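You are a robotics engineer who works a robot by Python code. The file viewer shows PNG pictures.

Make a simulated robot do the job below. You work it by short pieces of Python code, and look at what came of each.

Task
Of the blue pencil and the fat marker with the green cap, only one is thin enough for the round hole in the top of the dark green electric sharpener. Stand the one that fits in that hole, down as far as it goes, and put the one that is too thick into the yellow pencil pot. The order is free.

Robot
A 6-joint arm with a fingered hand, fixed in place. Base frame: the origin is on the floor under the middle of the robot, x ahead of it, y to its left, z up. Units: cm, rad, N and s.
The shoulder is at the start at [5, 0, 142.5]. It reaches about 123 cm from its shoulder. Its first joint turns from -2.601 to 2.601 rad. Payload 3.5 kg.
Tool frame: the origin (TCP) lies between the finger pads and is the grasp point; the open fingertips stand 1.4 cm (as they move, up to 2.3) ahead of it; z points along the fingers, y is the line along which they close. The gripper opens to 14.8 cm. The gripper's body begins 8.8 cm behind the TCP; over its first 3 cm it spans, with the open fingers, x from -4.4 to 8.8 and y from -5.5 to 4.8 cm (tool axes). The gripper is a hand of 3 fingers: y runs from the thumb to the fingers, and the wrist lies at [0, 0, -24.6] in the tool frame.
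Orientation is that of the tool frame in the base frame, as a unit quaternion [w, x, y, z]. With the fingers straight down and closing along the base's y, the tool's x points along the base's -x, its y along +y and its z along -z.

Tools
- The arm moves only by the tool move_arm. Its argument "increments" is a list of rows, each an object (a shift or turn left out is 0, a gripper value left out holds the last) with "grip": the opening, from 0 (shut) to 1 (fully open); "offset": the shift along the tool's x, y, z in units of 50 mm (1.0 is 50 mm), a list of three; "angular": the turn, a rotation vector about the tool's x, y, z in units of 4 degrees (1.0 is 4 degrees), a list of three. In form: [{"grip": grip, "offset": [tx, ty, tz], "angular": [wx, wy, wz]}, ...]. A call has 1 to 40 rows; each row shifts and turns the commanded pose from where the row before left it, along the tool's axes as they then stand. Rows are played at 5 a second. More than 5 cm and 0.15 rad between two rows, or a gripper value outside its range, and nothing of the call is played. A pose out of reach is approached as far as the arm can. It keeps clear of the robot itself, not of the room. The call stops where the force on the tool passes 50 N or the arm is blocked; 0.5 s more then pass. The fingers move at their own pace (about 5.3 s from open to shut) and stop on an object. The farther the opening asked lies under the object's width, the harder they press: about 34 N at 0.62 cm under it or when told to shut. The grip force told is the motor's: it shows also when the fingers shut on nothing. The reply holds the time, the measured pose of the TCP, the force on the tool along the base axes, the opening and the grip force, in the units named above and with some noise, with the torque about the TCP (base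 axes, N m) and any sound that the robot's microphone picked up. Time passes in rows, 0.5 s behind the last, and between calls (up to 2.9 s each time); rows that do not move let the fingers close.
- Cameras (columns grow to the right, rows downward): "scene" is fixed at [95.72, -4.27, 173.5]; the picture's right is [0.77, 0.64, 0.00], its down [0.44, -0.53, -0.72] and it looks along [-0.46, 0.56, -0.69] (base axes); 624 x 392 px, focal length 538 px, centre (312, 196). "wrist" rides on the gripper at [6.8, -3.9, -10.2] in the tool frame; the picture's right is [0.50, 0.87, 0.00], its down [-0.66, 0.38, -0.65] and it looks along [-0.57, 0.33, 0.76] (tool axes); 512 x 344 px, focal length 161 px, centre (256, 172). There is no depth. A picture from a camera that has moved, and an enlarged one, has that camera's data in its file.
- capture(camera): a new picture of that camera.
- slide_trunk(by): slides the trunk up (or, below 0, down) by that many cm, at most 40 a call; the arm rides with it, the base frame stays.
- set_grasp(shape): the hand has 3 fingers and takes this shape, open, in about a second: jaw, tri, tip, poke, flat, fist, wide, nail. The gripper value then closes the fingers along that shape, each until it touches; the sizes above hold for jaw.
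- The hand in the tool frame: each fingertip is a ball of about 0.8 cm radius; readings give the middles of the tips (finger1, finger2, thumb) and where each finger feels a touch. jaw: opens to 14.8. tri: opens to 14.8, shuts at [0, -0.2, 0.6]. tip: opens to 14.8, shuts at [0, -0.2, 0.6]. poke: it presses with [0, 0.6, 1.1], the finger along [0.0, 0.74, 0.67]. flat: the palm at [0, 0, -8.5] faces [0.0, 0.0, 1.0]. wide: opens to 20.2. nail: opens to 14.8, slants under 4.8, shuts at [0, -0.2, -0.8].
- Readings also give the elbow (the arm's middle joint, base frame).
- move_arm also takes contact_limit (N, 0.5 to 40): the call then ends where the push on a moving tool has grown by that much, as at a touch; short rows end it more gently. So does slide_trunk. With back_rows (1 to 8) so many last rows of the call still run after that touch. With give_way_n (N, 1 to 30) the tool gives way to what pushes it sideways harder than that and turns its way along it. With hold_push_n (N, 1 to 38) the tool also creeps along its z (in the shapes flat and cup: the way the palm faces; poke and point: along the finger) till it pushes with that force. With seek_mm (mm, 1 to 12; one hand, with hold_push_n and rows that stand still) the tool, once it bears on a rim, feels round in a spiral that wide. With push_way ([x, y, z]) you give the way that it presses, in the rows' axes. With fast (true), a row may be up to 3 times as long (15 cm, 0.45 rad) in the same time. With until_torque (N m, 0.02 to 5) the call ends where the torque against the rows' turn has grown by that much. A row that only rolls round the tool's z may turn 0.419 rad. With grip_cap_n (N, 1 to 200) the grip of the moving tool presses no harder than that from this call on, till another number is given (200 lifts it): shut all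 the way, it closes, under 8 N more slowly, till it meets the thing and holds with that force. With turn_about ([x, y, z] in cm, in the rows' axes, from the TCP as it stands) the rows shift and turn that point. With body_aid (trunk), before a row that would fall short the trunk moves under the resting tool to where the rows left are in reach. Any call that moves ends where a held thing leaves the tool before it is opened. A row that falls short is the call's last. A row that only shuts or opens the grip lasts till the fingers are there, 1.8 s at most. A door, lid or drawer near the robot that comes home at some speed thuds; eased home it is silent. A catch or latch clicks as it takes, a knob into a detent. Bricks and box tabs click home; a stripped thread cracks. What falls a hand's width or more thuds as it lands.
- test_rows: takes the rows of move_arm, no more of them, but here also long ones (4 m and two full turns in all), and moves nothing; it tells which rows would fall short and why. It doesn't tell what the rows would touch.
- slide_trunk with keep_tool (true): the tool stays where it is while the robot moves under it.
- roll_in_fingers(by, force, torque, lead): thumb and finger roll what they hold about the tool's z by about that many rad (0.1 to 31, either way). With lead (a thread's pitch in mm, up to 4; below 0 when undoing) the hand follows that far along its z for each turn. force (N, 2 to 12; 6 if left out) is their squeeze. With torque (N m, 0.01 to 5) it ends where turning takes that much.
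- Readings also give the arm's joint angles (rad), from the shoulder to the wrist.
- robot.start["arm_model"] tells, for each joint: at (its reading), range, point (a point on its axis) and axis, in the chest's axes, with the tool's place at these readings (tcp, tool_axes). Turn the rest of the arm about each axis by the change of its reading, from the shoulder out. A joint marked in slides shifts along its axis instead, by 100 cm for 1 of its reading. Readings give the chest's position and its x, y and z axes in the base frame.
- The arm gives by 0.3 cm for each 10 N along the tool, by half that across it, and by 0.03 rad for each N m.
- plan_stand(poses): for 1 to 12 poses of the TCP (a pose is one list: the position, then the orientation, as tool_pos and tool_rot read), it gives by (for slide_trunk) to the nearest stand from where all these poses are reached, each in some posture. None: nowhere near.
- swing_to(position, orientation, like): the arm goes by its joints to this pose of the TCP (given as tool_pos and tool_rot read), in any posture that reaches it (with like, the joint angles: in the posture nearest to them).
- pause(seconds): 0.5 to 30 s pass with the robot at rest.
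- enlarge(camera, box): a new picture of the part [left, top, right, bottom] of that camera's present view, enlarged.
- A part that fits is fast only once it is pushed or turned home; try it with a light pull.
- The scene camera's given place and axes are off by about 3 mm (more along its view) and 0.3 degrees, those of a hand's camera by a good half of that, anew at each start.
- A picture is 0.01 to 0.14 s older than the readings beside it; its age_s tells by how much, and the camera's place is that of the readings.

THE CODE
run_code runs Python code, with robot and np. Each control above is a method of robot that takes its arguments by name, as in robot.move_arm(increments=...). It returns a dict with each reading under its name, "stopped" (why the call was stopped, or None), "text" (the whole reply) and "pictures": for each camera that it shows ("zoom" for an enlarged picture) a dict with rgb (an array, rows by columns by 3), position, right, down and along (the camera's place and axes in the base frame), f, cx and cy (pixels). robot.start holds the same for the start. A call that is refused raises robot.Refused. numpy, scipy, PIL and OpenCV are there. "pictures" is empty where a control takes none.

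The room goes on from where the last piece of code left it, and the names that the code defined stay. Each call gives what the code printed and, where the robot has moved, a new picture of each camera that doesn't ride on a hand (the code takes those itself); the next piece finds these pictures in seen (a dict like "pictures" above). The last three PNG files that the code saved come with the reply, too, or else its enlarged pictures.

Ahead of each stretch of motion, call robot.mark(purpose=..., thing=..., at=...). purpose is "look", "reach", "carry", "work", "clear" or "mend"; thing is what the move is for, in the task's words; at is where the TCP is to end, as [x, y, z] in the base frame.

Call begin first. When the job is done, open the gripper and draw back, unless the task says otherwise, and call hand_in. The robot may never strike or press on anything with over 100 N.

Request:
begin()

```text
The code runs in /workdir/runs/start0.
clock: 0.0
tool_pos: [62.8, 10.48, 118.05]
tool_rot: [0.0, -0.001, 1.0, 0.001]
wrist_force: [0.7, 0.1, 0.1]
wrist_torque: [0.01, -0.03, 0.03]
width: 14.8
finger_force: 0.0
shape: jaw
fingertips: [[7.05, 4.07, 0.62], [-7.1, 4.12, 0.6], [-0.05, -8.18, 0.57]]
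joint angles: [-0.18, 0.0, 0.073, 0.073, 0.0, -1.571, -1.391]
elbow: [53.14, 8.88, 142.43]
trunk travel left (down, up): [-94.0, 3.0]
chest position: [-0.05, -0.08, 142.45]
chest axes: [[1.0, -0.0002, 0.0], [0.0002, 1.0, -0.0001], [0.0, 0.0001, 1.0]]
at 0 s; pictures: scene
```

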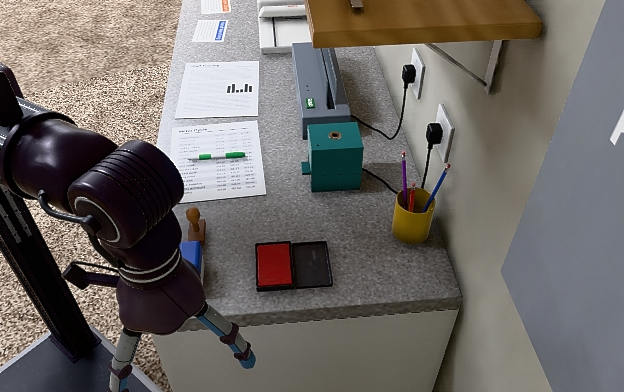

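```python
print(robot.start.keys())
for k,v in robot.start.items():
    if k not in('pictures',): print(k, v)
p=robot.start['pictures']['scene']
print({k:v for k,v in p.items() if k!='rgb'})
from PIL import Image
z1=robot.enlarge(camera='scene',box=[370,140,474,250])
z2=robot.enlarge(camera='scene',box=[285,110,389,200])
z3=robot.enlarge(camera='scene',box=[170,120,274,200])
for z in (z1,z2,z3):
    print({k:(v if k!='rgb' else v.shape) for k,v in z['pictures']['zoom'].items()})
```

```text
dict_keys(['stopped', 'text', 'clock', 'tool_pos', 'tool_rot', 'wrist_force', 'wrist_torque', 'width', 'finger_force', 'shape', 'fingertips', 'joint angles', 'elbow', 'trunk travel left (down, up)', 'chest position', 'chest axes', 'pictures', 'arm_model'])
stopped None
text clock: 0.0
tool_pos: [62.8, 10.48, 118.05]
tool_rot: [0.0, -0.001, 1.0, 0.001]
wrist_force: [0.7, 0.1, 0.1]
wrist_torque: [0.01, -0.03, 0.03]
width: 14.8
finger_force: 0.0
shape: jaw
fingertips: [[7.05, 4.07, 0.62], [-7.1, 4.12, 0.6], [-0.05, -8.18, 0.57]]
joint angles: [-0.18, 0.0, 0.073, 0.073, 0.0, -1.571, -1.391]
elbow: [53.14, 8.88, 142.43]
trunk travel left (down, up): [-94.0, 3.0]
chest position: [-0.05, -0.08, 142.45]
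chest axes: [[1.0, -0.0002, 0.0], [0.0002, 1.0, -0.0001], [0.0, 0.0001, 1.0]]
clock 0.0
tool_pos [62.8, 10.48, 118.05]
tool_rot [0.0, -0.001, 1.0, 0.001]
wrist_force [0.7, 0.1, 0.1]
wrist_torque [0.01, -0.03, 0.03]
width 14.8
finger_force 0.0
shape jaw
fingertips [[7.05, 4.07, 0.62], [-7.1, 4.12, 0.6], [-0.05, -8.18, 0.57]]
joint angles [-0.18, 0.0, 0.073, 0.073, 0.0, -1.571, -1.391]
elbow [53.14, 8.88, 142.43]
trunk travel left (down, up) [-94.0, 3.0]
chest position [-0.05, -0.08, 142.45]
chest axes [[1.0, -0.0002, 0.0], [0.0002, 1.0, -0.0001], [0.0, 0.0001, 1.0]]
arm_model {'at': [-0.17907, 0.0, 0.07418, 0.07418, 0.0, -1.5708, -1.39155], 'range': [[-2.56563, 2.56563], [0.0, 0.0], [0.0, 0.27925], [0.0, 0.27925], [-2.86234, 2.86234], [-2.00713, 2.00713], [-3.00197, 3.00197]], 'point': [[5.0, -0.01, -10.99], [5.01, -0.01, 0.01], [43.79, 7.01, 0.01], [53.05, 8.69, 0.01], [53.05, 8.69, 0.01], [62.89, 10.47, 0.01], [62.89, 10.47, -6.49]], 'axis': [[0.0, 0.0001, -1.0], [0.0, 0.0, 0.0], [0.984, 0.1782, 0.0], [0.984, 0.1782, 0.0], [0.984, 0.1782, 0.0], [0.1782, -0.984, 0.0], [-0.0001, 0.0, -1.0]], 'slides': [False, False, True, True, False, False, False], 'tcp': [62.89, 10.47, -24.56], 'tool_axes': [[-1.0, 0.0002, 0.0001], [0.0002, 1.0, 0.0], [-0.0001, 0.0, -1.0]]}
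{'position': array([ 95.72,  -4.27, 173.5 ]), 'right': array([0.7713, 0.6365, 0.    ]), 'down': array([ 0.4406, -0.534 , -0.7216]), 'along': array([-0.4593,  0.5566, -0.6923]), 'f': 538.5, 'cx': 312.0, 'cy': 196.0, 'age_s': 0.106}
{'position': array([ 95.72,  -4.27, 173.5 ]), 'right': array([0.7713, 0.6365, 0.    ]), 'down': array([ 0.4406, -0.534 , -0.7216]), 'along': array([-0.4593,  0.5566, -0.6923]), 'f': 1919.0, 'cx': -80.0, 'cy': 199.6, 'age_s': 0.106, 'rgb': (392, 624, 3)}
{'position': array([ 95.72,  -4.27, 173.5 ]), 'right': array([0.7713, 0.6365, 0.    ]), 'down': array([ 0.4406, -0.534 , -0.7216]), 'along': array([-0.4593,  0.5566, -0.6923]), 'f': 2345.5, 'cx': 203.1, 'cy': 374.6, 'age_s': 0.106, 'rgb': (392, 624, 3)}
{'position': array([ 95.72,  -4.27, 173.5 ]), 'right': array([0.7713, 0.6365, 0.    ]), 'down': array([ 0.4406, -0.534 , -0.7216]), 'along': array([-0.4593,  0.5566, -0.6923]), 'f': 2638.7, 'cx': 753.0, 'cy': 372.4, 'age_s': 0.106, 'rgb': (392, 624, 3)}
at 0 s; pictures: 002_zoom.png, 003_zoom.png, 004_zoom.png
```

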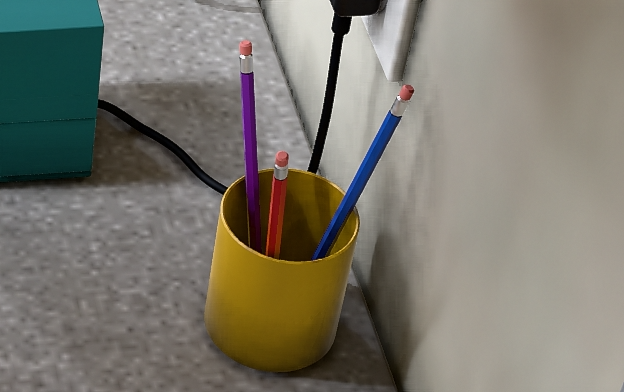

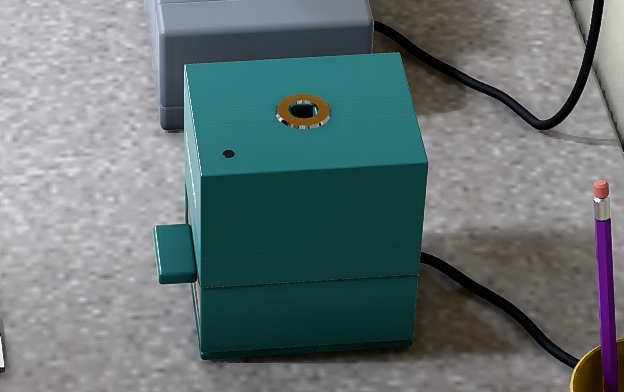

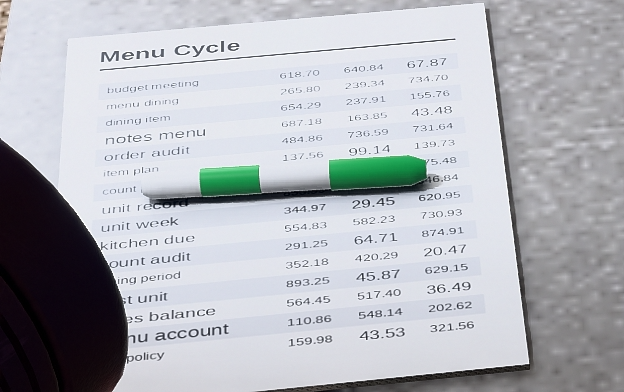

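```python
import cv2
from scipy.spatial.transform import Rotation as Rot
S0=robot.start['pictures']['scene']
w=robot.capture(camera='wrist'); W0=w['pictures']['wrist']
print({k:v for k,v in W0.items() if k!='rgb'})
def save(p,name,s=2):
    im=Image.fromarray(p['rgb']); im=im.resize((int(im.width*s),int(im.height*s)),Image.LANCZOS); im.save(name)
save(W0,'w0.png',2.5); save(S0,'s0.png',2.5)
```

```text
{'position': array([ 56.35,   6.56, 128.02]), 'right': array([-4.996e-01,  8.663e-01,  6.000e-04]), 'down': array([0.6554, 0.3775, 0.6542]), 'along': array([ 0.5666,  0.3272, -0.7563]), 'f': 161.4, 'cx': 256.0, 'cy': 172.0, 'age_s': 0.04}
at 0 s; pictures: w0.png, s0.png
```

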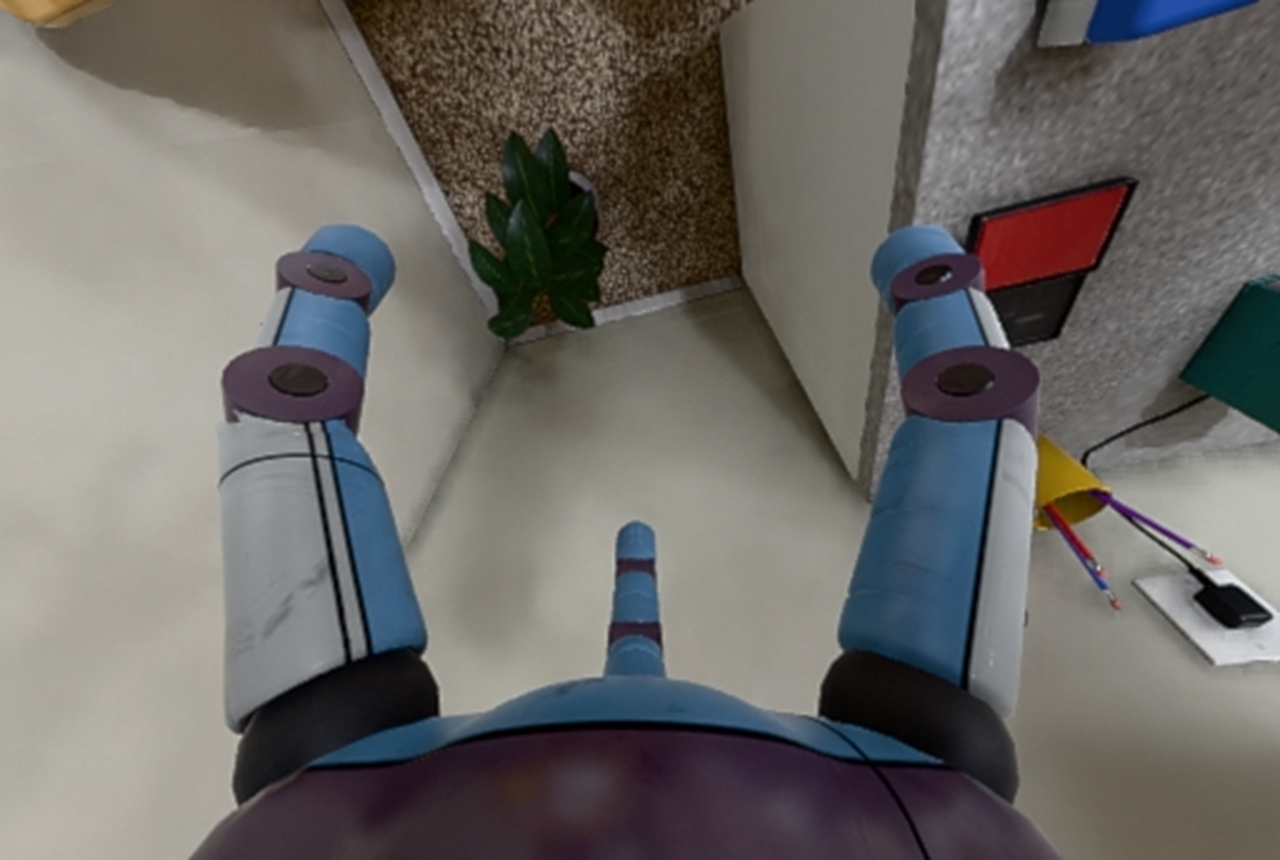

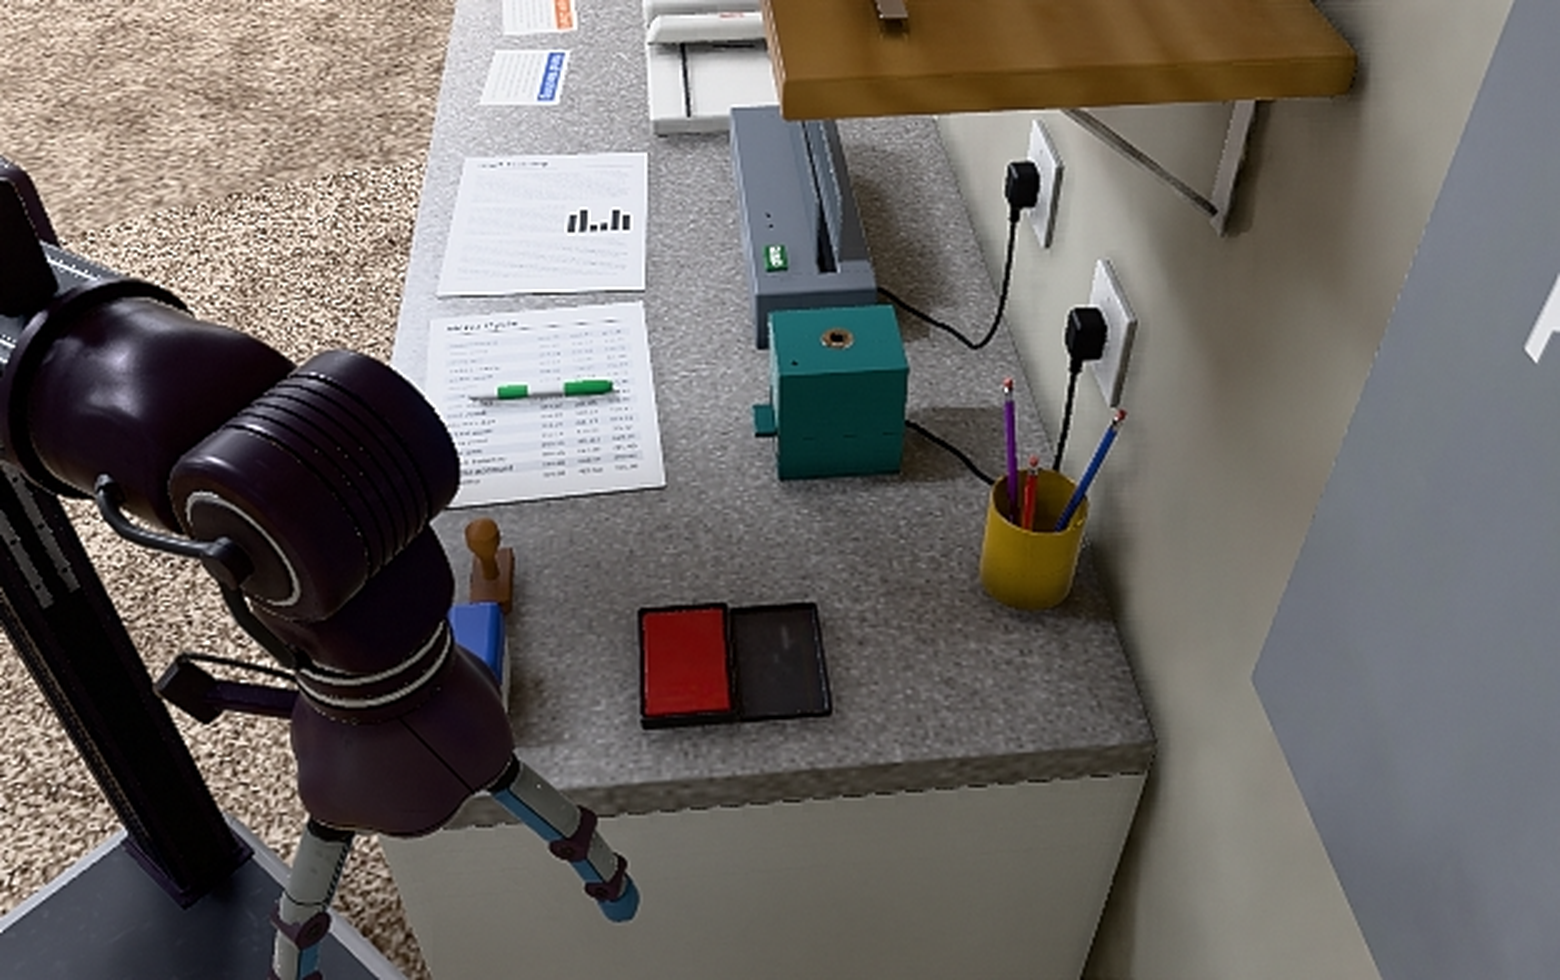

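```python
def ray(p,u,v):
    d=np.array(p['along'])+np.array(p['right'])*(u-p['cx'])/p['f']+np.array(p['down'])*(v-p['cy'])/p['f']
    return np.array(p['position'],float), d/np.linalg.norm(d)
def tri(*obs):
    A=np.zeros((3,3));b=np.zeros(3)
    rs=[ray(*o) for o in obs]
    for o,d in rs:
        M=np.eye(3)-np.outer(d,d);A+=M;b+=M@o
    X=np.linalg.solve(A,b)
    return X.round(2),[round(float(np.linalg.norm(np.cross(X-o,d))),2) for o,d in rs]
def onz(p,u,v,z):
    o,d=ray(p,u,v); return o+d*(z-o[2])/d[2]
def proj(p,X):
    X=np.array(X,float)-p['position']; a=X@p['along']
    return np.stack([p['cx']+p['f']*(X@p['right'])/a, p['cy']+p['f']*(X@p['down'])/a],-1)
k=2.5
for n,s,w_ in [('pad1',(639,607),(1137,180)),('pad2',(641,722),(972,215)),('blue',(1121,414),(1117,606)),('purple',(1008,384),(1215,559)),('red',(1033,461),(1101,572))]:
    print(n,tri((S0,s[0]/k,s[1]/k),(W0,w_[0]/k,w_[1]/k)))
Z1,Z2,Z3=[z['pictures']['zoom'] for z in (z1,z2,z3)]
WZ=robot.enlarge(camera='wrist',box=[400,165,512,270])['pictures']['zoom']
WZ2=robot.enlarge(camera='wrist',box=[380,60,512,180])['pictures']['zoom']
```

```text
pad1 (array([41.63, 43.6 , 91.43]), [0.43, 0.43])
pad2 (array([49.49, 35.37, 91.05]), [0.66, 0.66])
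blue (array([ 67.15,  70.08, 108.5 ]), [0.24, 0.24])
purple (array([ 58.56,  68.18, 108.16]), [0.19, 0.19])
red (array([ 64.77,  61.76, 108.24]), [0.28, 0.28])
at 0 s; pictures: 006_zoom.png, 007_zoom.png
```

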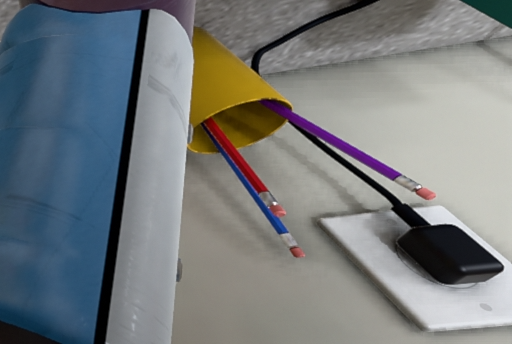

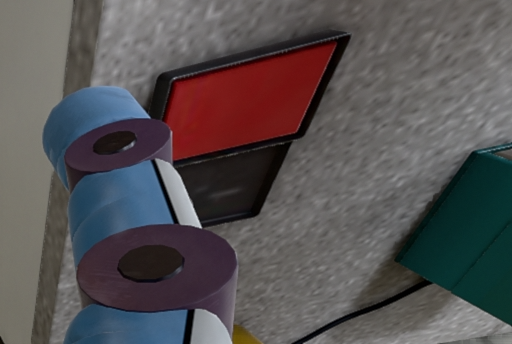

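```python
np.set_printoptions(precision=2,suppress=True)
def s(u,v,z=90): return onz(S0,u/2.5,v/2.5,z)
print('counter corner wall',s(1155,740),'wall line',s(937,120),s(1050,425),'front',s(455,0),s(395,350),'side',s(510,785))
print('paper',s(430,320),s(641,302),s(665,486),'|',s(465,157),s(647,153),s(645,289),s(438,295))
print('marker',onz(Z3,142,192,90.7),onz(Z3,427,169,90.9))
print('sharp base',onz(Z2,201,359,90),onz(Z2,413,348,90))
for z in (100,101,102,103,104):
    print(z,onz(Z2,201,176,z),onz(Z2,427,162,z),onz(Z2,401,53,z),onz(Z2,184,65,z),onz(Z2,303,109,z))
for z in (99,100,101):
    print('pot',z,onz(Z1,221,213,z),onz(Z1,360,217,z),onz(Z1,285,168,z),onz(Z1,297,262,z))
print('pot base',onz(Z1,206,320,90),onz(Z1,336,335,90),onz(Z1,272,372,90))
print('blue',tri((Z1,408,88),(WZ,302,255)),'purple',tri((Z1,246,43),(WZ,434,196)),'red',tri((Z1,282,154),(WZ,283,214)))
print('sharp corner',tri((Z2,413,348),(WZ2,396,261)))
Zs=robot.enlarge(camera='scene',box=[280,0,560,130])['pictures']['zoom']
```

```text
counter corner wall [79.29 59.87 90.  ] wall line [ 12.82 127.17  90.  ] [54.33 85.91 90.  ] front [-60.89 111.81  90.  ] [-2.45 53.91 90.  ] side [44.91 26.36 90.  ]
paper [-3.65 59.42 90.  ] [10.96 75.55 90.  ] [32.02 56.69 90.  ] | [-25.96  83.45  90.  ] [-9.67 98.12 90.  ] [ 9.67 77.51 90.  ] [-6.43 62.82 90.  ]
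marker [ 9.69 53.13 90.7 ] [19.36 63.08 90.9 ]
sharp base [39.5  63.69 90.  ] [47.47 71.36 90.  ]
100 [ 37.81  65.74 100.  ] [ 45.82  73.79 100.  ] [ 39.4  80.4 100. ] [ 31.25  72.29 100.  ] [ 38.38  73.27 100.  ]
101 [ 38.6   64.79 101.  ] [ 46.5   72.73 101.  ] [ 40.17  79.25 101.  ] [ 32.12  71.25 101.  ] [ 39.16  72.22 101.  ]
102 [ 39.39  63.84 102.  ] [ 47.18  71.66 102.  ] [ 40.94  78.09 102.  ] [ 33.    70.21 102.  ] [ 39.94  71.16 102.  ]
103 [ 40.18  62.88 103.  ] [ 47.86  70.6  103.  ] [ 41.7   76.94 103.  ] [ 33.88  69.16 103.  ] [ 40.72  70.11 103.  ]
104 [ 40.96  61.93 104.  ] [ 48.54  69.54 104.  ] [ 42.47  75.79 104.  ] [ 34.75  68.12 104.  ] [ 41.5   69.05 104.  ]
pot 99 [59.9  65.46 99.  ] [66.04 70.11 99.  ] [60.7  70.89 99.  ] [65.18 64.87 99.  ]
pot 100 [ 60.39  64.53 100.  ] [ 66.43  69.11 100.  ] [ 61.17  69.88 100.  ] [ 65.59  63.94 100.  ]
pot 101 [ 60.87  63.59 101.  ] [ 66.83  68.11 101.  ] [ 61.64  68.87 101.  ] [ 66.    63.02 101.  ]
pot base [59.87 65.69 90.  ] [66.4  69.53 90.  ] [65.03 64.7  90.  ]
blue (array([ 67.09,  70.33, 108.57]), [0.21, 0.21]) purple (array([ 58.5 ,  68.3 , 108.45]), [0.17, 0.17]) red (array([ 64.77,  61.76, 108.6 ]), [0.23, 0.23])
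sharp corner (array([47.96, 70.71, 90.57]), [0.14, 0.14])
at 0 s; pictures: 008_zoom.png
```

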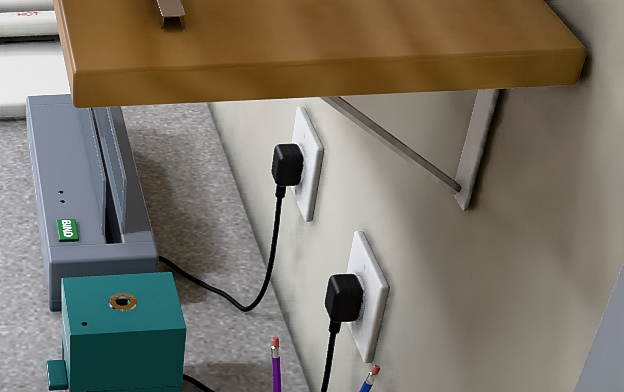

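```python
n=np.array([0.7115,0.7027,0]); t=np.array([-0.7027,0.7115,0]); ez=np.array([0,0,1.])
def L(X): X=np.array(X,float); return np.array([X@n,X@t,X[2]])
def B(a,b,z): return a*n+b*t+z*ez
def onplane(p,u,v,nn,c):
    o,d=ray(p,u,v); return o+d*(c-o@nn)/(d@nn)
for name,uv in [('shelf wall top',(588,50)),('shelf wall bottom',(580,82)),('bracket top',(498,90)),('bracket bot',(466,210)),('socket1',(358,231)),('socket1',(389,288)),('socket1',(371,364))]:
    print(name,L(onplane(Zs,*uv,n,98.6)))
zt=L(onplane(Zs,588,50,n,98.6))[2]; zb=L(onplane(Zs,580,82,n,98.6))[2]
print(L(onz(Zs,76,72,zt)),L(onz(Zs,74,107,zb)),L(onz(Zs,60,0,zt)))
for name,X in [('blue',[67.09,70.33,108.57]),('purple',[58.5,68.3,108.45]),('red',[64.77,61.76,108.6]),('hole',[39.94,71.16,102]),('pot',[63.2,67.3,99.5]),('m1',[9.69,53.13,90.7]),('m2',[19.36,63.08,90.9]),('tcp',[62.8,10.48,118]),('cam',S0['position'])]:
    print(name,L(X))
print('stamp',L(s(490,590)),'blue thing',L(s(510,700)), 'binder',L(s(757,345)),L(s(877,320)))
```

```text
shelf wall top [ 98.6  -11.37 143.49]
shelf wall bottom [ 98.6  -11.59 141.72]
bracket top [ 98.6   -2.26 136.36]
bracket bot [ 98.6   -2.26 127.36]
socket1 [ 98.6   17.03 112.63]
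socket1 [ 98.6    7.6  113.35]
socket1 [ 98.6    7.76 104.93]
[ 70.63 -11.41 143.49] [ 70.48 -11.88 141.72] [ 70.51  -2.5  143.49]
blue [ 97.16   2.9  108.57]
purple [ 89.62   7.49 108.45]
red [ 89.48  -1.57 108.6 ]
hole [ 78.42  22.56 102.  ]
pot [92.26  3.47 99.5 ]
m1 [44.23 30.99 90.7 ]
m2 [58.1  31.28 90.9 ]
tcp [ 52.05 -36.67 118.  ]
cam [ 65.1 -70.3 173.5]
stamp [47.77  6.58 90.  ] blue thing [50.05 -5.04 90.  ] binder [72.44 37.65 90.  ] [85.09 40.73 90.  ]
at 0 s; pictures: none, as the robot has not moved
```

```python
Zh=robot.enlarge(camera='scene',box=[50,230,280,392])['pictures']['zoom']
Zp=robot.enlarge(camera='scene',box=[365,182,469,247])['pictures']['zoom']
Zq=robot.enlarge(camera='scene',box=[375,148,479,213])['pictures']['zoom']
save(Zh,'zh.png',2);save(Zp,'zp.png',2);save(Zq,'zq.png',2)
```

```text
at 0 s; pictures: zh.png, zp.png, zq.png
```

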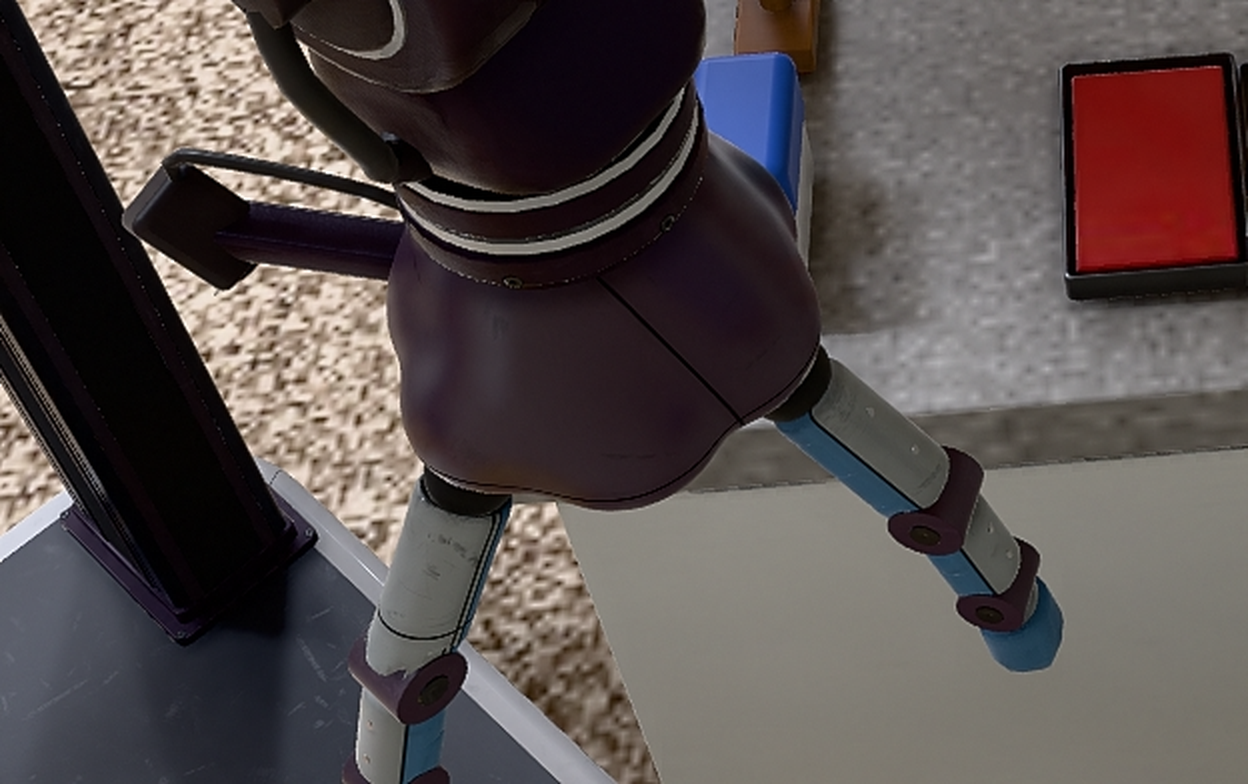

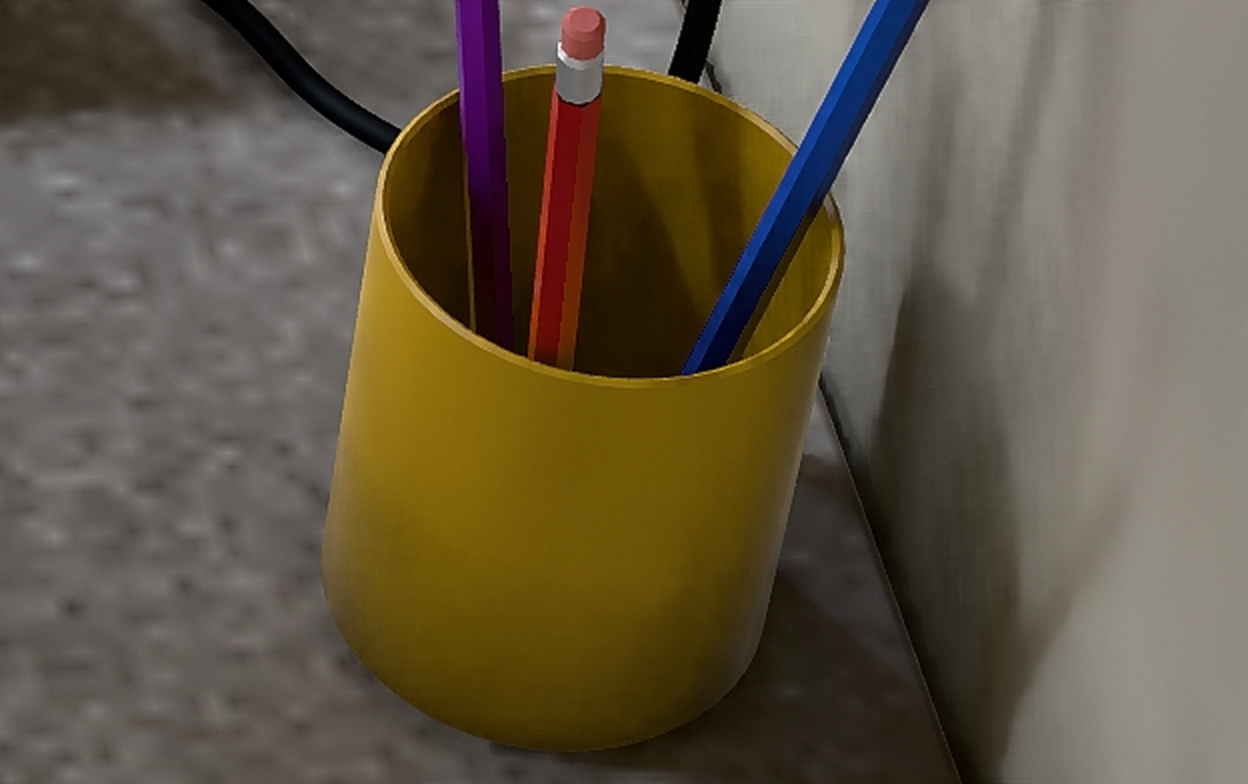

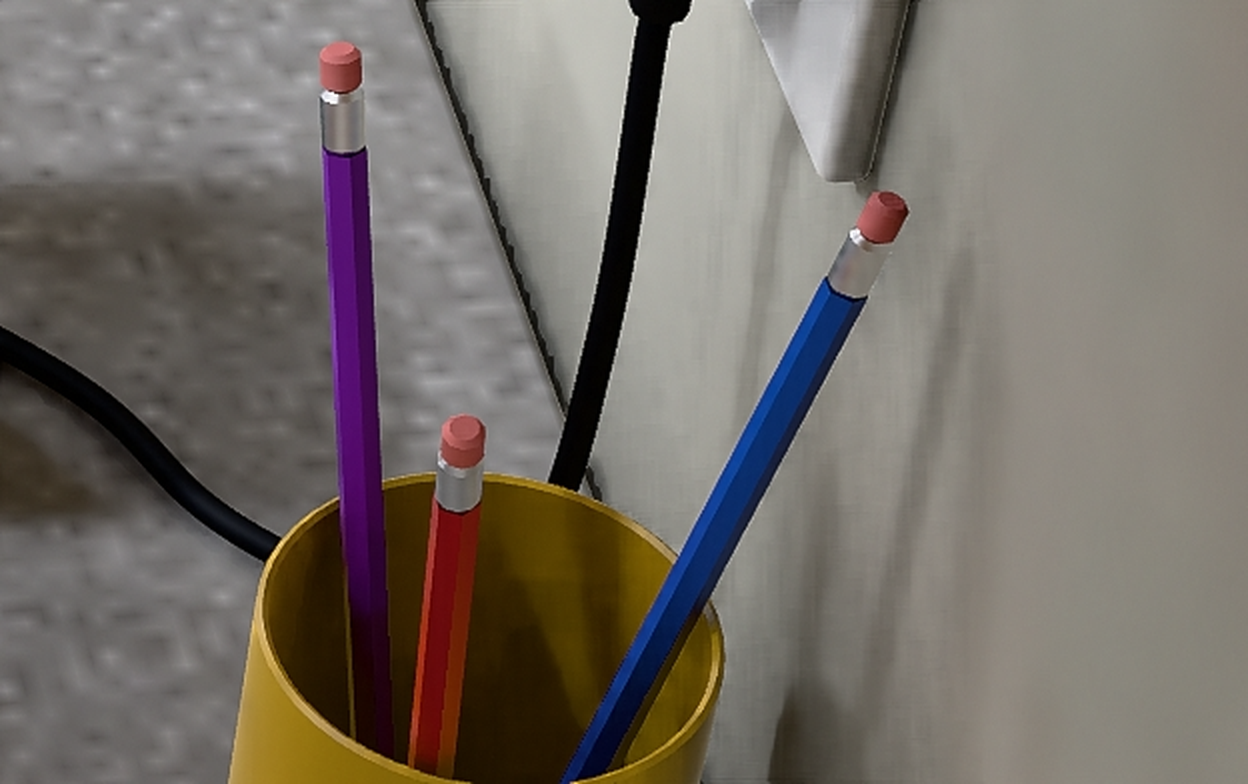

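```python
from scipy.optimize import least_squares
def plane(p,uv1,uv2):
    o,d1=ray(p,*uv1);_,d2=ray(p,*uv2);nn=np.cross(d1,d2);nn/=np.linalg.norm(nn);return nn,nn@o
def line_at(pls,z):
    A=np.array([q[0][:2] for q in pls]);b=np.array([q[1]-q[0][2]*z for q in pls])
    return np.r_[np.linalg.lstsq(A,b,rcond=None)[0],z]
pl={'blue':[plane(Zq,(889/2,201/2),(583/2,780/2)),plane(WZ,(302,255),(204,126))],
    'purple':[plane(Zq,(340/2,50/2),(372/2,740/2)),plane(WZ,(434,196),(266,103))],
    'red':[plane(Zq,(463/2,427/2),(432/2,770/2)),plane(WZ,(283,214),(210,122))]}
for k_,v in pl.items(): print(k_,[L(line_at(v,z)) for z in (91,100,108.5)])
rim=[(377,190),(400,132),(458,90),(530,67),(650,71),(740,102),(795,146),(845,240),(820,310),(750,363),(640,386),(540,371),(450,325),(400,265)]
for z in (99.5,100,100.5,101):
    P=np.array([L(onz(Zp,u/2,v/2,z)) for u,v in rim])
    r=least_squares(lambda q:np.hypot(P[:,0]-q[0],P[:,1]-q[1])-q[2],[92,3,4]);print(z,r.x,r.fun.std())
base=[(323,570),(345,640),(400,695),(480,736),(570,752),(660,737),(730,695),(760,640)]
for z in (90,90.5,91):
    P=np.array([L(onz(Zp,u/2,v/2,z)) for u,v in base])
    r=least_squares(lambda q:np.hypot(P[:,0]-q[0],P[:,1]-q[1])-q[2],[92,3,4]);print(z,r.x,r.fun.std())

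def q2R(q): return Rot.from_quat([q[1],q[2],q[3],q[0]]).as_matrix()
def R2q(R): q=Rot.from_matrix(R).as_quat(); return [q[3],q[0],q[1],q[2]]
ML=np.stack([n,t,ez],1)
def Rtool(az,tilt,roll=0):
    az,tilt,roll=np.radians([az,tilt,roll])
    h=np.cos(az)*n+np.sin(az)*t
    z=np.cos(tilt)*h-np.sin(tilt)*ez; x=np.sin(tilt)*h+np.cos(tilt)*ez
    R=np.stack([x,np.cross(z,x),z],1)
    return R@Rot.from_rotvec([0,0,roll]).as_matrix()
def rows_from(poses,p0,R0):
    rows=[]
    for p,R,g in poses:
        r={'offset':(R0.T@(p-p0)/5).tolist(),'angular':(np.degrees(Rot.from_matrix(R0.T@R).as_rotvec())/4).tolist()}
        if g is not None: r['grip']=float(g)
        rows.append(r);p0,R0=p,R
    return rows
last=robot.start
def cur(): return np.array(last['tool_pos'],float),q2R(last['tool_rot'])
p0,R0=cur()
Rg=Rtool(0,30); pg=B(96,3,105)
ppre=pg-16*Rg[:,2]
print(robot.test_rows(increments=rows_from([(ppre,Rg,0.3),(pg,Rg,None)],p0,R0))['text'])
print(robot.plan_stand(poses=[list(ppre)+R2q(Rg),list(pg)+R2q(Rg)])['text'])
```

```text
blue [array([91.62,  1.07, 91.  ]), array([ 94.19,   1.72, 100.  ]), array([ 96.61,   2.33, 108.5 ])]
purple [array([91.38,  2.81, 91.  ]), array([ 90.4 ,   5.07, 100.  ]), array([ 89.47,   7.21, 108.5 ])]
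red [array([91.44,  1.47, 91.  ]), array([ 90.34,  -0.26, 100.  ]), array([ 89.31,  -1.89, 108.5 ])]
99.5 [92.23  3.53  3.78] 0.03232301596787806
100 [92.05  3.03  3.76] 0.032104617211339614
100.5 [91.87  2.53  3.73] 0.03188621845480055
101 [91.68  2.04  3.71] 0.03166781969825852
90 [92.48  4.1   3.83] 0.01737554022065823
90.5 [92.32  3.65  3.8 ] 0.017271495069630372
91 [92.15  3.21  3.78] 0.017167449918608732
would fall short: row 1, 2 (row 1: the arm can't take that pose from this posture; short by 48.1 cm and 2.374 rad; no clear posture reaches the last pose from here; with body_aid the robot looks for a place from which the rows are in reach)
fingertips at the last pose, as now bent (base frame): [[72.2, 69.5, 110.6], [67.1, 64.5, 98.3], [61.0, 75.8, 104.4]]
by: None
at 0 s; pictures: scene
```

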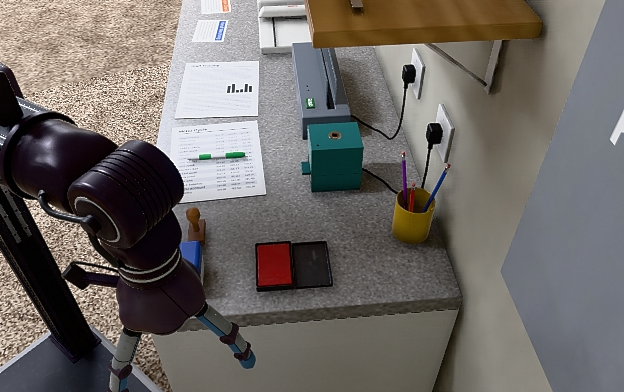

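```python
for dz in (-2,-4,-6,-10,-20,2):
    print(dz,robot.test_rows(increments=rows_from([(p0+dz*ez,R0,None)],p0,R0))['text'].split('\n')[0])
print(robot.plan_stand(poses=[list(ppre)+R2q(Rg)])['text'])
print(robot.plan_stand(poses=[list(pg)+R2q(Rg)])['text'])
print(robot.plan_stand(poses=[list(p0-20*ez)+R2q(R0)])['text'])
```

```text
-2 would fall short: row 1 (row 1: the arm can't take that pose from this posture; short by 2.0 cm and 0.0 rad; no clear posture reaches the last pose from here; with body_aid the robot looks for a place from which the rows are in reach)
-4 would fall short: row 1 (row 1: the arm can't take that pose from this posture; short by 3.9 cm and 0.0 rad; no clear posture reaches the last pose from here; with body_aid the robot looks for a place from which the rows are in reach)
-6 would fall short: row 1 (row 1: the arm can't take that pose from this posture; short by 6.0 cm and 0.0 rad; no clear posture reaches the last pose from here; with body_aid the robot looks for a place from which the rows are in reach)
-10 would fall short: row 1 (row 1: the arm can't take that pose from this posture; short by 10.0 cm and 0.0 rad; the last pose is in reach with the trunk moved by -10.0 cm; with body_aid the robot looks for a place from which the rows are in reach)
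-20 would fall short: row 1 (row 1: the arm can't take that pose from this posture; short by 19.9 cm and 0.0 rad; the last pose is in reach with the trunk moved by -20.0 cm; with body_aid the robot looks for a place from which the rows are in reach)
2 would fall short: row 1 (row 1: the arm can't take that pose from this posture; short by 2.0 cm and 0.0 rad; no clear posture reaches the last pose from here; with body_aid the robot looks for a place from which the rows are in reach)
by: None
by: None
by: None
at 0 s; pictures: scene
```

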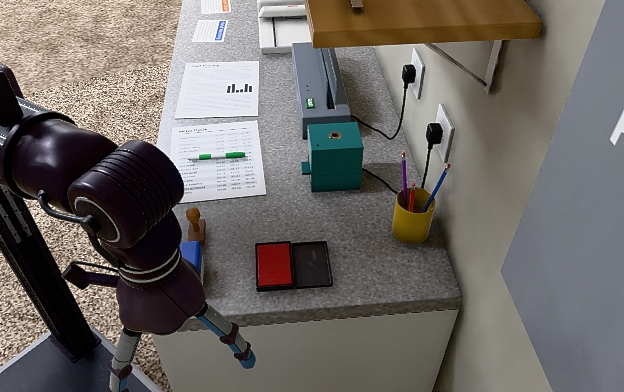

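```python
print(robot.test_rows(increments=rows_from([(p0-0.5*i*ez,R0,None) for i in range(1,21)],p0,R0))['text'])
am=robot.start['arm_model']
def fk(q,H):
    T=np.eye(4);T[:3,:3]=np.array(am['tool_axes']).T;T[:3,3]=am['tcp']
    for i in range(6,-1,-1):
        ax=np.array(am['axis'][i]);pt=np.array(am['point'][i]);d=q[i]-am['at'][i]
        M=np.eye(4)
        if am['slides'][i]: M[:3,3]=ax*100*d
        elif np.linalg.norm(ax)>0:
            R=Rot.from_rotvec(ax/np.linalg.norm(ax)*d).as_matrix();M[:3,:3]=R;M[:3,3]=pt-R@pt
        T=M@T
    return T[:3,3]+np.array([0,0,H]),T[:3,:3]
def ik(p,R,q0):
    def mk(x): return [x[0],0,x[1],x[1],x[2],x[3],x[4]]
    def f(x):
        pp,RR=fk(mk(x),x[5]);return np.r_[pp-p,30*Rot.from_matrix(RR.T@R).as_rotvec()]
    r=least_squares(f,[q0[0],q0[2],q0[4],q0[5],q0[6],130])
    return np.array(mk(r.x)),r.x[5]
print(fk(robot.start['joint angles'],142.5))
qs=[-0.85,0,0.15,0.15,0,-0.5,1.57]
print(ik(ppre,Rg,qs),ik(pg,Rg,qs))
q1,H1=ik(ppre,Rg,qs);q0=np.array(am['at'])
path=[(*fk(q0+(q1-q0)*u,142.55),None) for u in np.linspace(0,1,31)[1:]]
print(robot.test_rows(increments=rows_from(path,p0,R0))['text'])
```

```text
would fall short: row 1, 2, 3, 4, 5, 6, 7, 8, 9, 10, 11, 12, 13, 14, 15, 16, 17, 18, 19, 20 (row 1: the arm can't take that pose from this posture; short by 0.5 cm and 0.0 rad; the last pose is in reach with the trunk moved by -10.0 cm; with body_aid the robot looks for a place from which the rows are in reach)
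fingertips at the last pose, as now bent (base frame): [[55.8, 14.6, 107.3], [70.0, 14.6, 107.3], [62.9, 2.3, 107.3]]
(array([ 62.64,  10.48, 117.94]), array([[-1., -0., -0.],
       [-0.,  1., -0.],
       [ 0., -0., -1.]]))
(array([-0.89,  0.  ,  0.07,  0.07, -0.19, -0.53,  1.79]), np.float64(125.27216033015179)) (array([-0.87,  0.  ,  0.14,  0.14, -0.16, -0.53,  1.75]), np.float64(117.27150268720474))
every row is in reach
fingertips at the last pose, as now bent (base frame): [[62.3, 59.8, 135.9], [57.2, 54.8, 123.6], [51.2, 66.1, 129.7]]
at 0 s; pictures: scene
```

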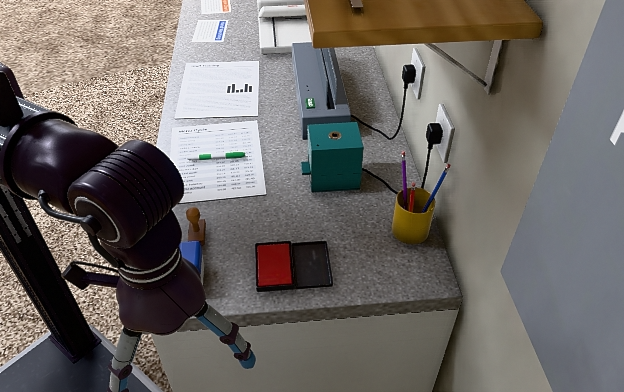

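```python
def prof(N,ramp=3):
    v=np.minimum(np.minimum(np.arange(1,N+1),np.arange(N,0,-1))/(ramp+0.0),1.0);return np.cumsum(v)/v.sum()
def rep(r):
    global last
    last=r
    print('stopped:',r['stopped']);print(r['text'])
    p,R=cur();print('L tcp',L(p),'x',L(R[:,0]),'z',L(R[:,2]))
Rpre=Rtool(0,25);ppre=B(82,2.5,111.6)
q1,H1=ik(ppre,Rpre,qs);print(q1,H1)
robot.mark(purpose='reach',thing='blue pencil',at=ppre.tolist())
rep(robot.slide_trunk(by=-18))
p0,R0=cur();q0,H0=ik(p0,R0,last['joint angles'])
path=[(*fk(q0+(q1-q0)*u,H0+(H1-H0)*np.clip((u-0.8)/0.2,0,1)),1-0.76*min(1,u*1.15)) for u in prof(25)]
rows=rows_from(path,p0,R0)
print(max(np.linalg.norm(r['offset'])*5 for r in rows),max(np.radians(np.linalg.norm(r['angular'])*4) for r in rows))
rep(robot.move_arm(increments=rows))
W1=robot.capture(camera='wrist')['pictures']['wrist'];save(W1,'w1.png',2.5)
```

```text
[-0.89  0.    0.06  0.06 -0.22 -0.45  1.82] 121.97097235778507
stopped: None
clock: 2.5
tool_pos: [62.78, 10.49, 99.81]
tool_rot: [0.0, -0.001, 1.0, 0.001]
wrist_force: [0.0, 0.5, 0.5]
wrist_torque: [-0.01, 0.01, -0.01]
width: 14.8
finger_force: 0.1
shape: jaw
fingertips: [[7.05, 4.07, 0.62], [-7.1, 4.12, 0.6], [-0.05, -8.18, 0.57]]
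joint angles: [-0.18, 0.0, 0.073, 0.073, 0.0, -1.571, -1.391]
elbow: [53.07, 8.67, 124.31]
trunk travel left (down, up): [-76.0, 21.0]
chest position: [0.01, 0.07, 124.34]
chest axes: [[1.0, 0.0, 0.0], [0.0, 1.0, -0.0001], [0.0, 0.0001, 1.0]]
L tcp [ 52.04 -36.65  99.81] x [-0.71  0.7  -0.  ] z [ 0.  0. -1.]
2.6132878627012075 0.13031762203153327
stopped: None
clock: 7.1
tool_pos: [62.78, 50.14, 109.56]
tool_rot: [-0.006, 0.741, 0.505, 0.442]
wrist_force: [-0.5, 0.3, -0.2]
wrist_torque: [0.01, 0.0, 0.01]
width: 3.94
finger_force: 0.0
shape: jaw
fingertips: [[2.19, 1.23, 0.4], [-2.22, 1.26, 0.5], [0.03, -2.7, 0.5]]
joint angles: [-0.75, 0.0, 0.066, 0.066, -0.178, -0.668, 1.211]
elbow: [39.58, 32.44, 124.42]
out of reach, approached as far as the arm can: row 20 (row 20: the arm can't take that pose from this posture; short by 0.8 cm and 0.052 rad)
joints allow a turn about the tool's z of: [1.745, -4.189]
trunk travel left (down, up): [-76.0, 21.0]
chest position: [-0.0, -0.02, 124.42]
chest axes: [[1.0, 0.0, 0.0], [0.0, 1.0, -0.0002], [0.0, 0.0002, 1.0]]
L tcp [ 79.9   -8.44 109.56] x [0.59 0.46 0.66] z [ 0.78 -0.13 -0.61]
at 7 s; pictures: scene, w1.png
```

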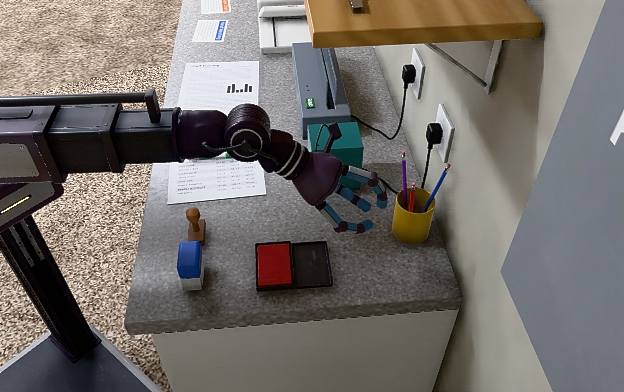

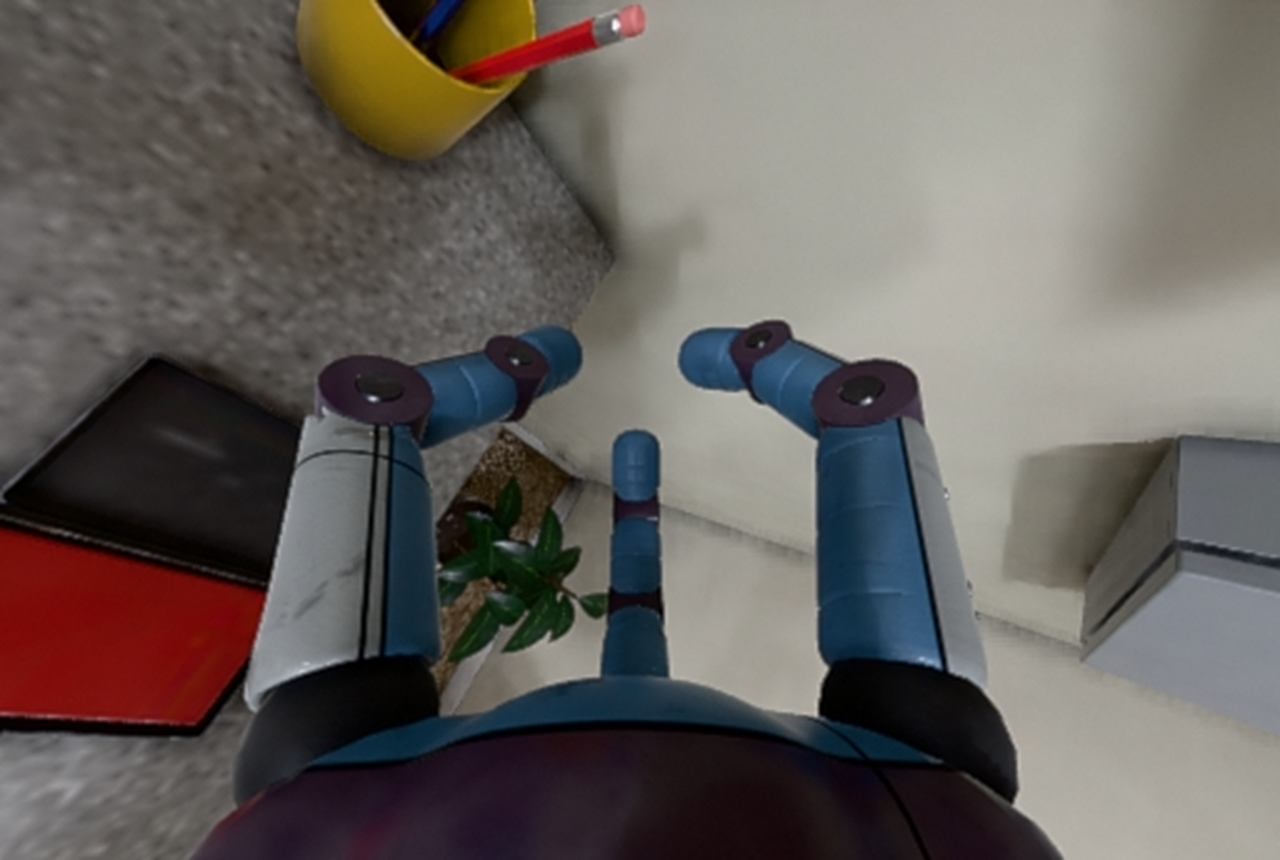

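```python
p1,R1=cur();S1=seen['scene']
def toolcam(W,p,R):
    d=dict(W);d['position']=R.T@(W['position']-p)
    for k_ in('right','down','along'): d[k_]=R.T@W[k_]
    return d
T1=toolcam(W1,p1,R1);print(T1['position'])
# thumb joints: visible side face at x=+h
for nm,uv,h in [('pip',(379,387),1.1),('dip',(518,355),0.95),('tip',(553,353),0)]:
    print(nm,onplane(T1,uv[0]/2.5,uv[1]/2.5,np.array([1,0,0]),h))
for nm,uv,h in [('pip out',(317,388),1.1),('pip in',(432,390),1.1),('base',(335,740),0),('prox in',(438,655),-0.7),('prox out',(245,690),0.7)]:
    print(nm,onplane(T1,uv[0]/2.5,uv[1]/2.5,np.array([1,0,0]),h))
nf=np.array([0.5,-0.866,0])
for nm,uv,h in [('pip',(861,390),1.1),('dip',(759,342),0.95),('tip',(710,358),0)]:
    X=onplane(T1,uv[0]/2.5,uv[1]/2.5,nf,h)-h*nf;print(nm,X,np.hypot(X[0],X[1]))
Zh1=robot.enlarge(camera='scene',box=[270,115,470,245])['pictures']['zoom'];save(Zh1,'zh.png',2)
WZ1=robot.enlarge(camera='wrist',box=[110,0,270,108])['pictures']['zoom'];save(WZ1,'wz1.png',2)
```

```text
[  6.79  -3.86 -10.21]
pip [ 1.1  -5.75 -4.51]
dip [ 0.95 -3.91 -1.66]
tip [ 0.   -3.02  0.62]
pip out [ 1.1  -6.42 -5.02]
pip in [ 1.1  -5.03 -4.09]
base [ 0.   -4.03 -9.04]
prox in [-0.7  -3.2  -7.75]
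prox out [ 0.7  -5.   -8.85]
pip [ 4.57  2.64 -4.26] 5.276426559066819
dip [ 3.5   2.02 -1.14] 4.039926753116334
tip [2.21 1.28 0.71] 2.5574978093863168
at 7 s; pictures: zh.png, wz1.png
```

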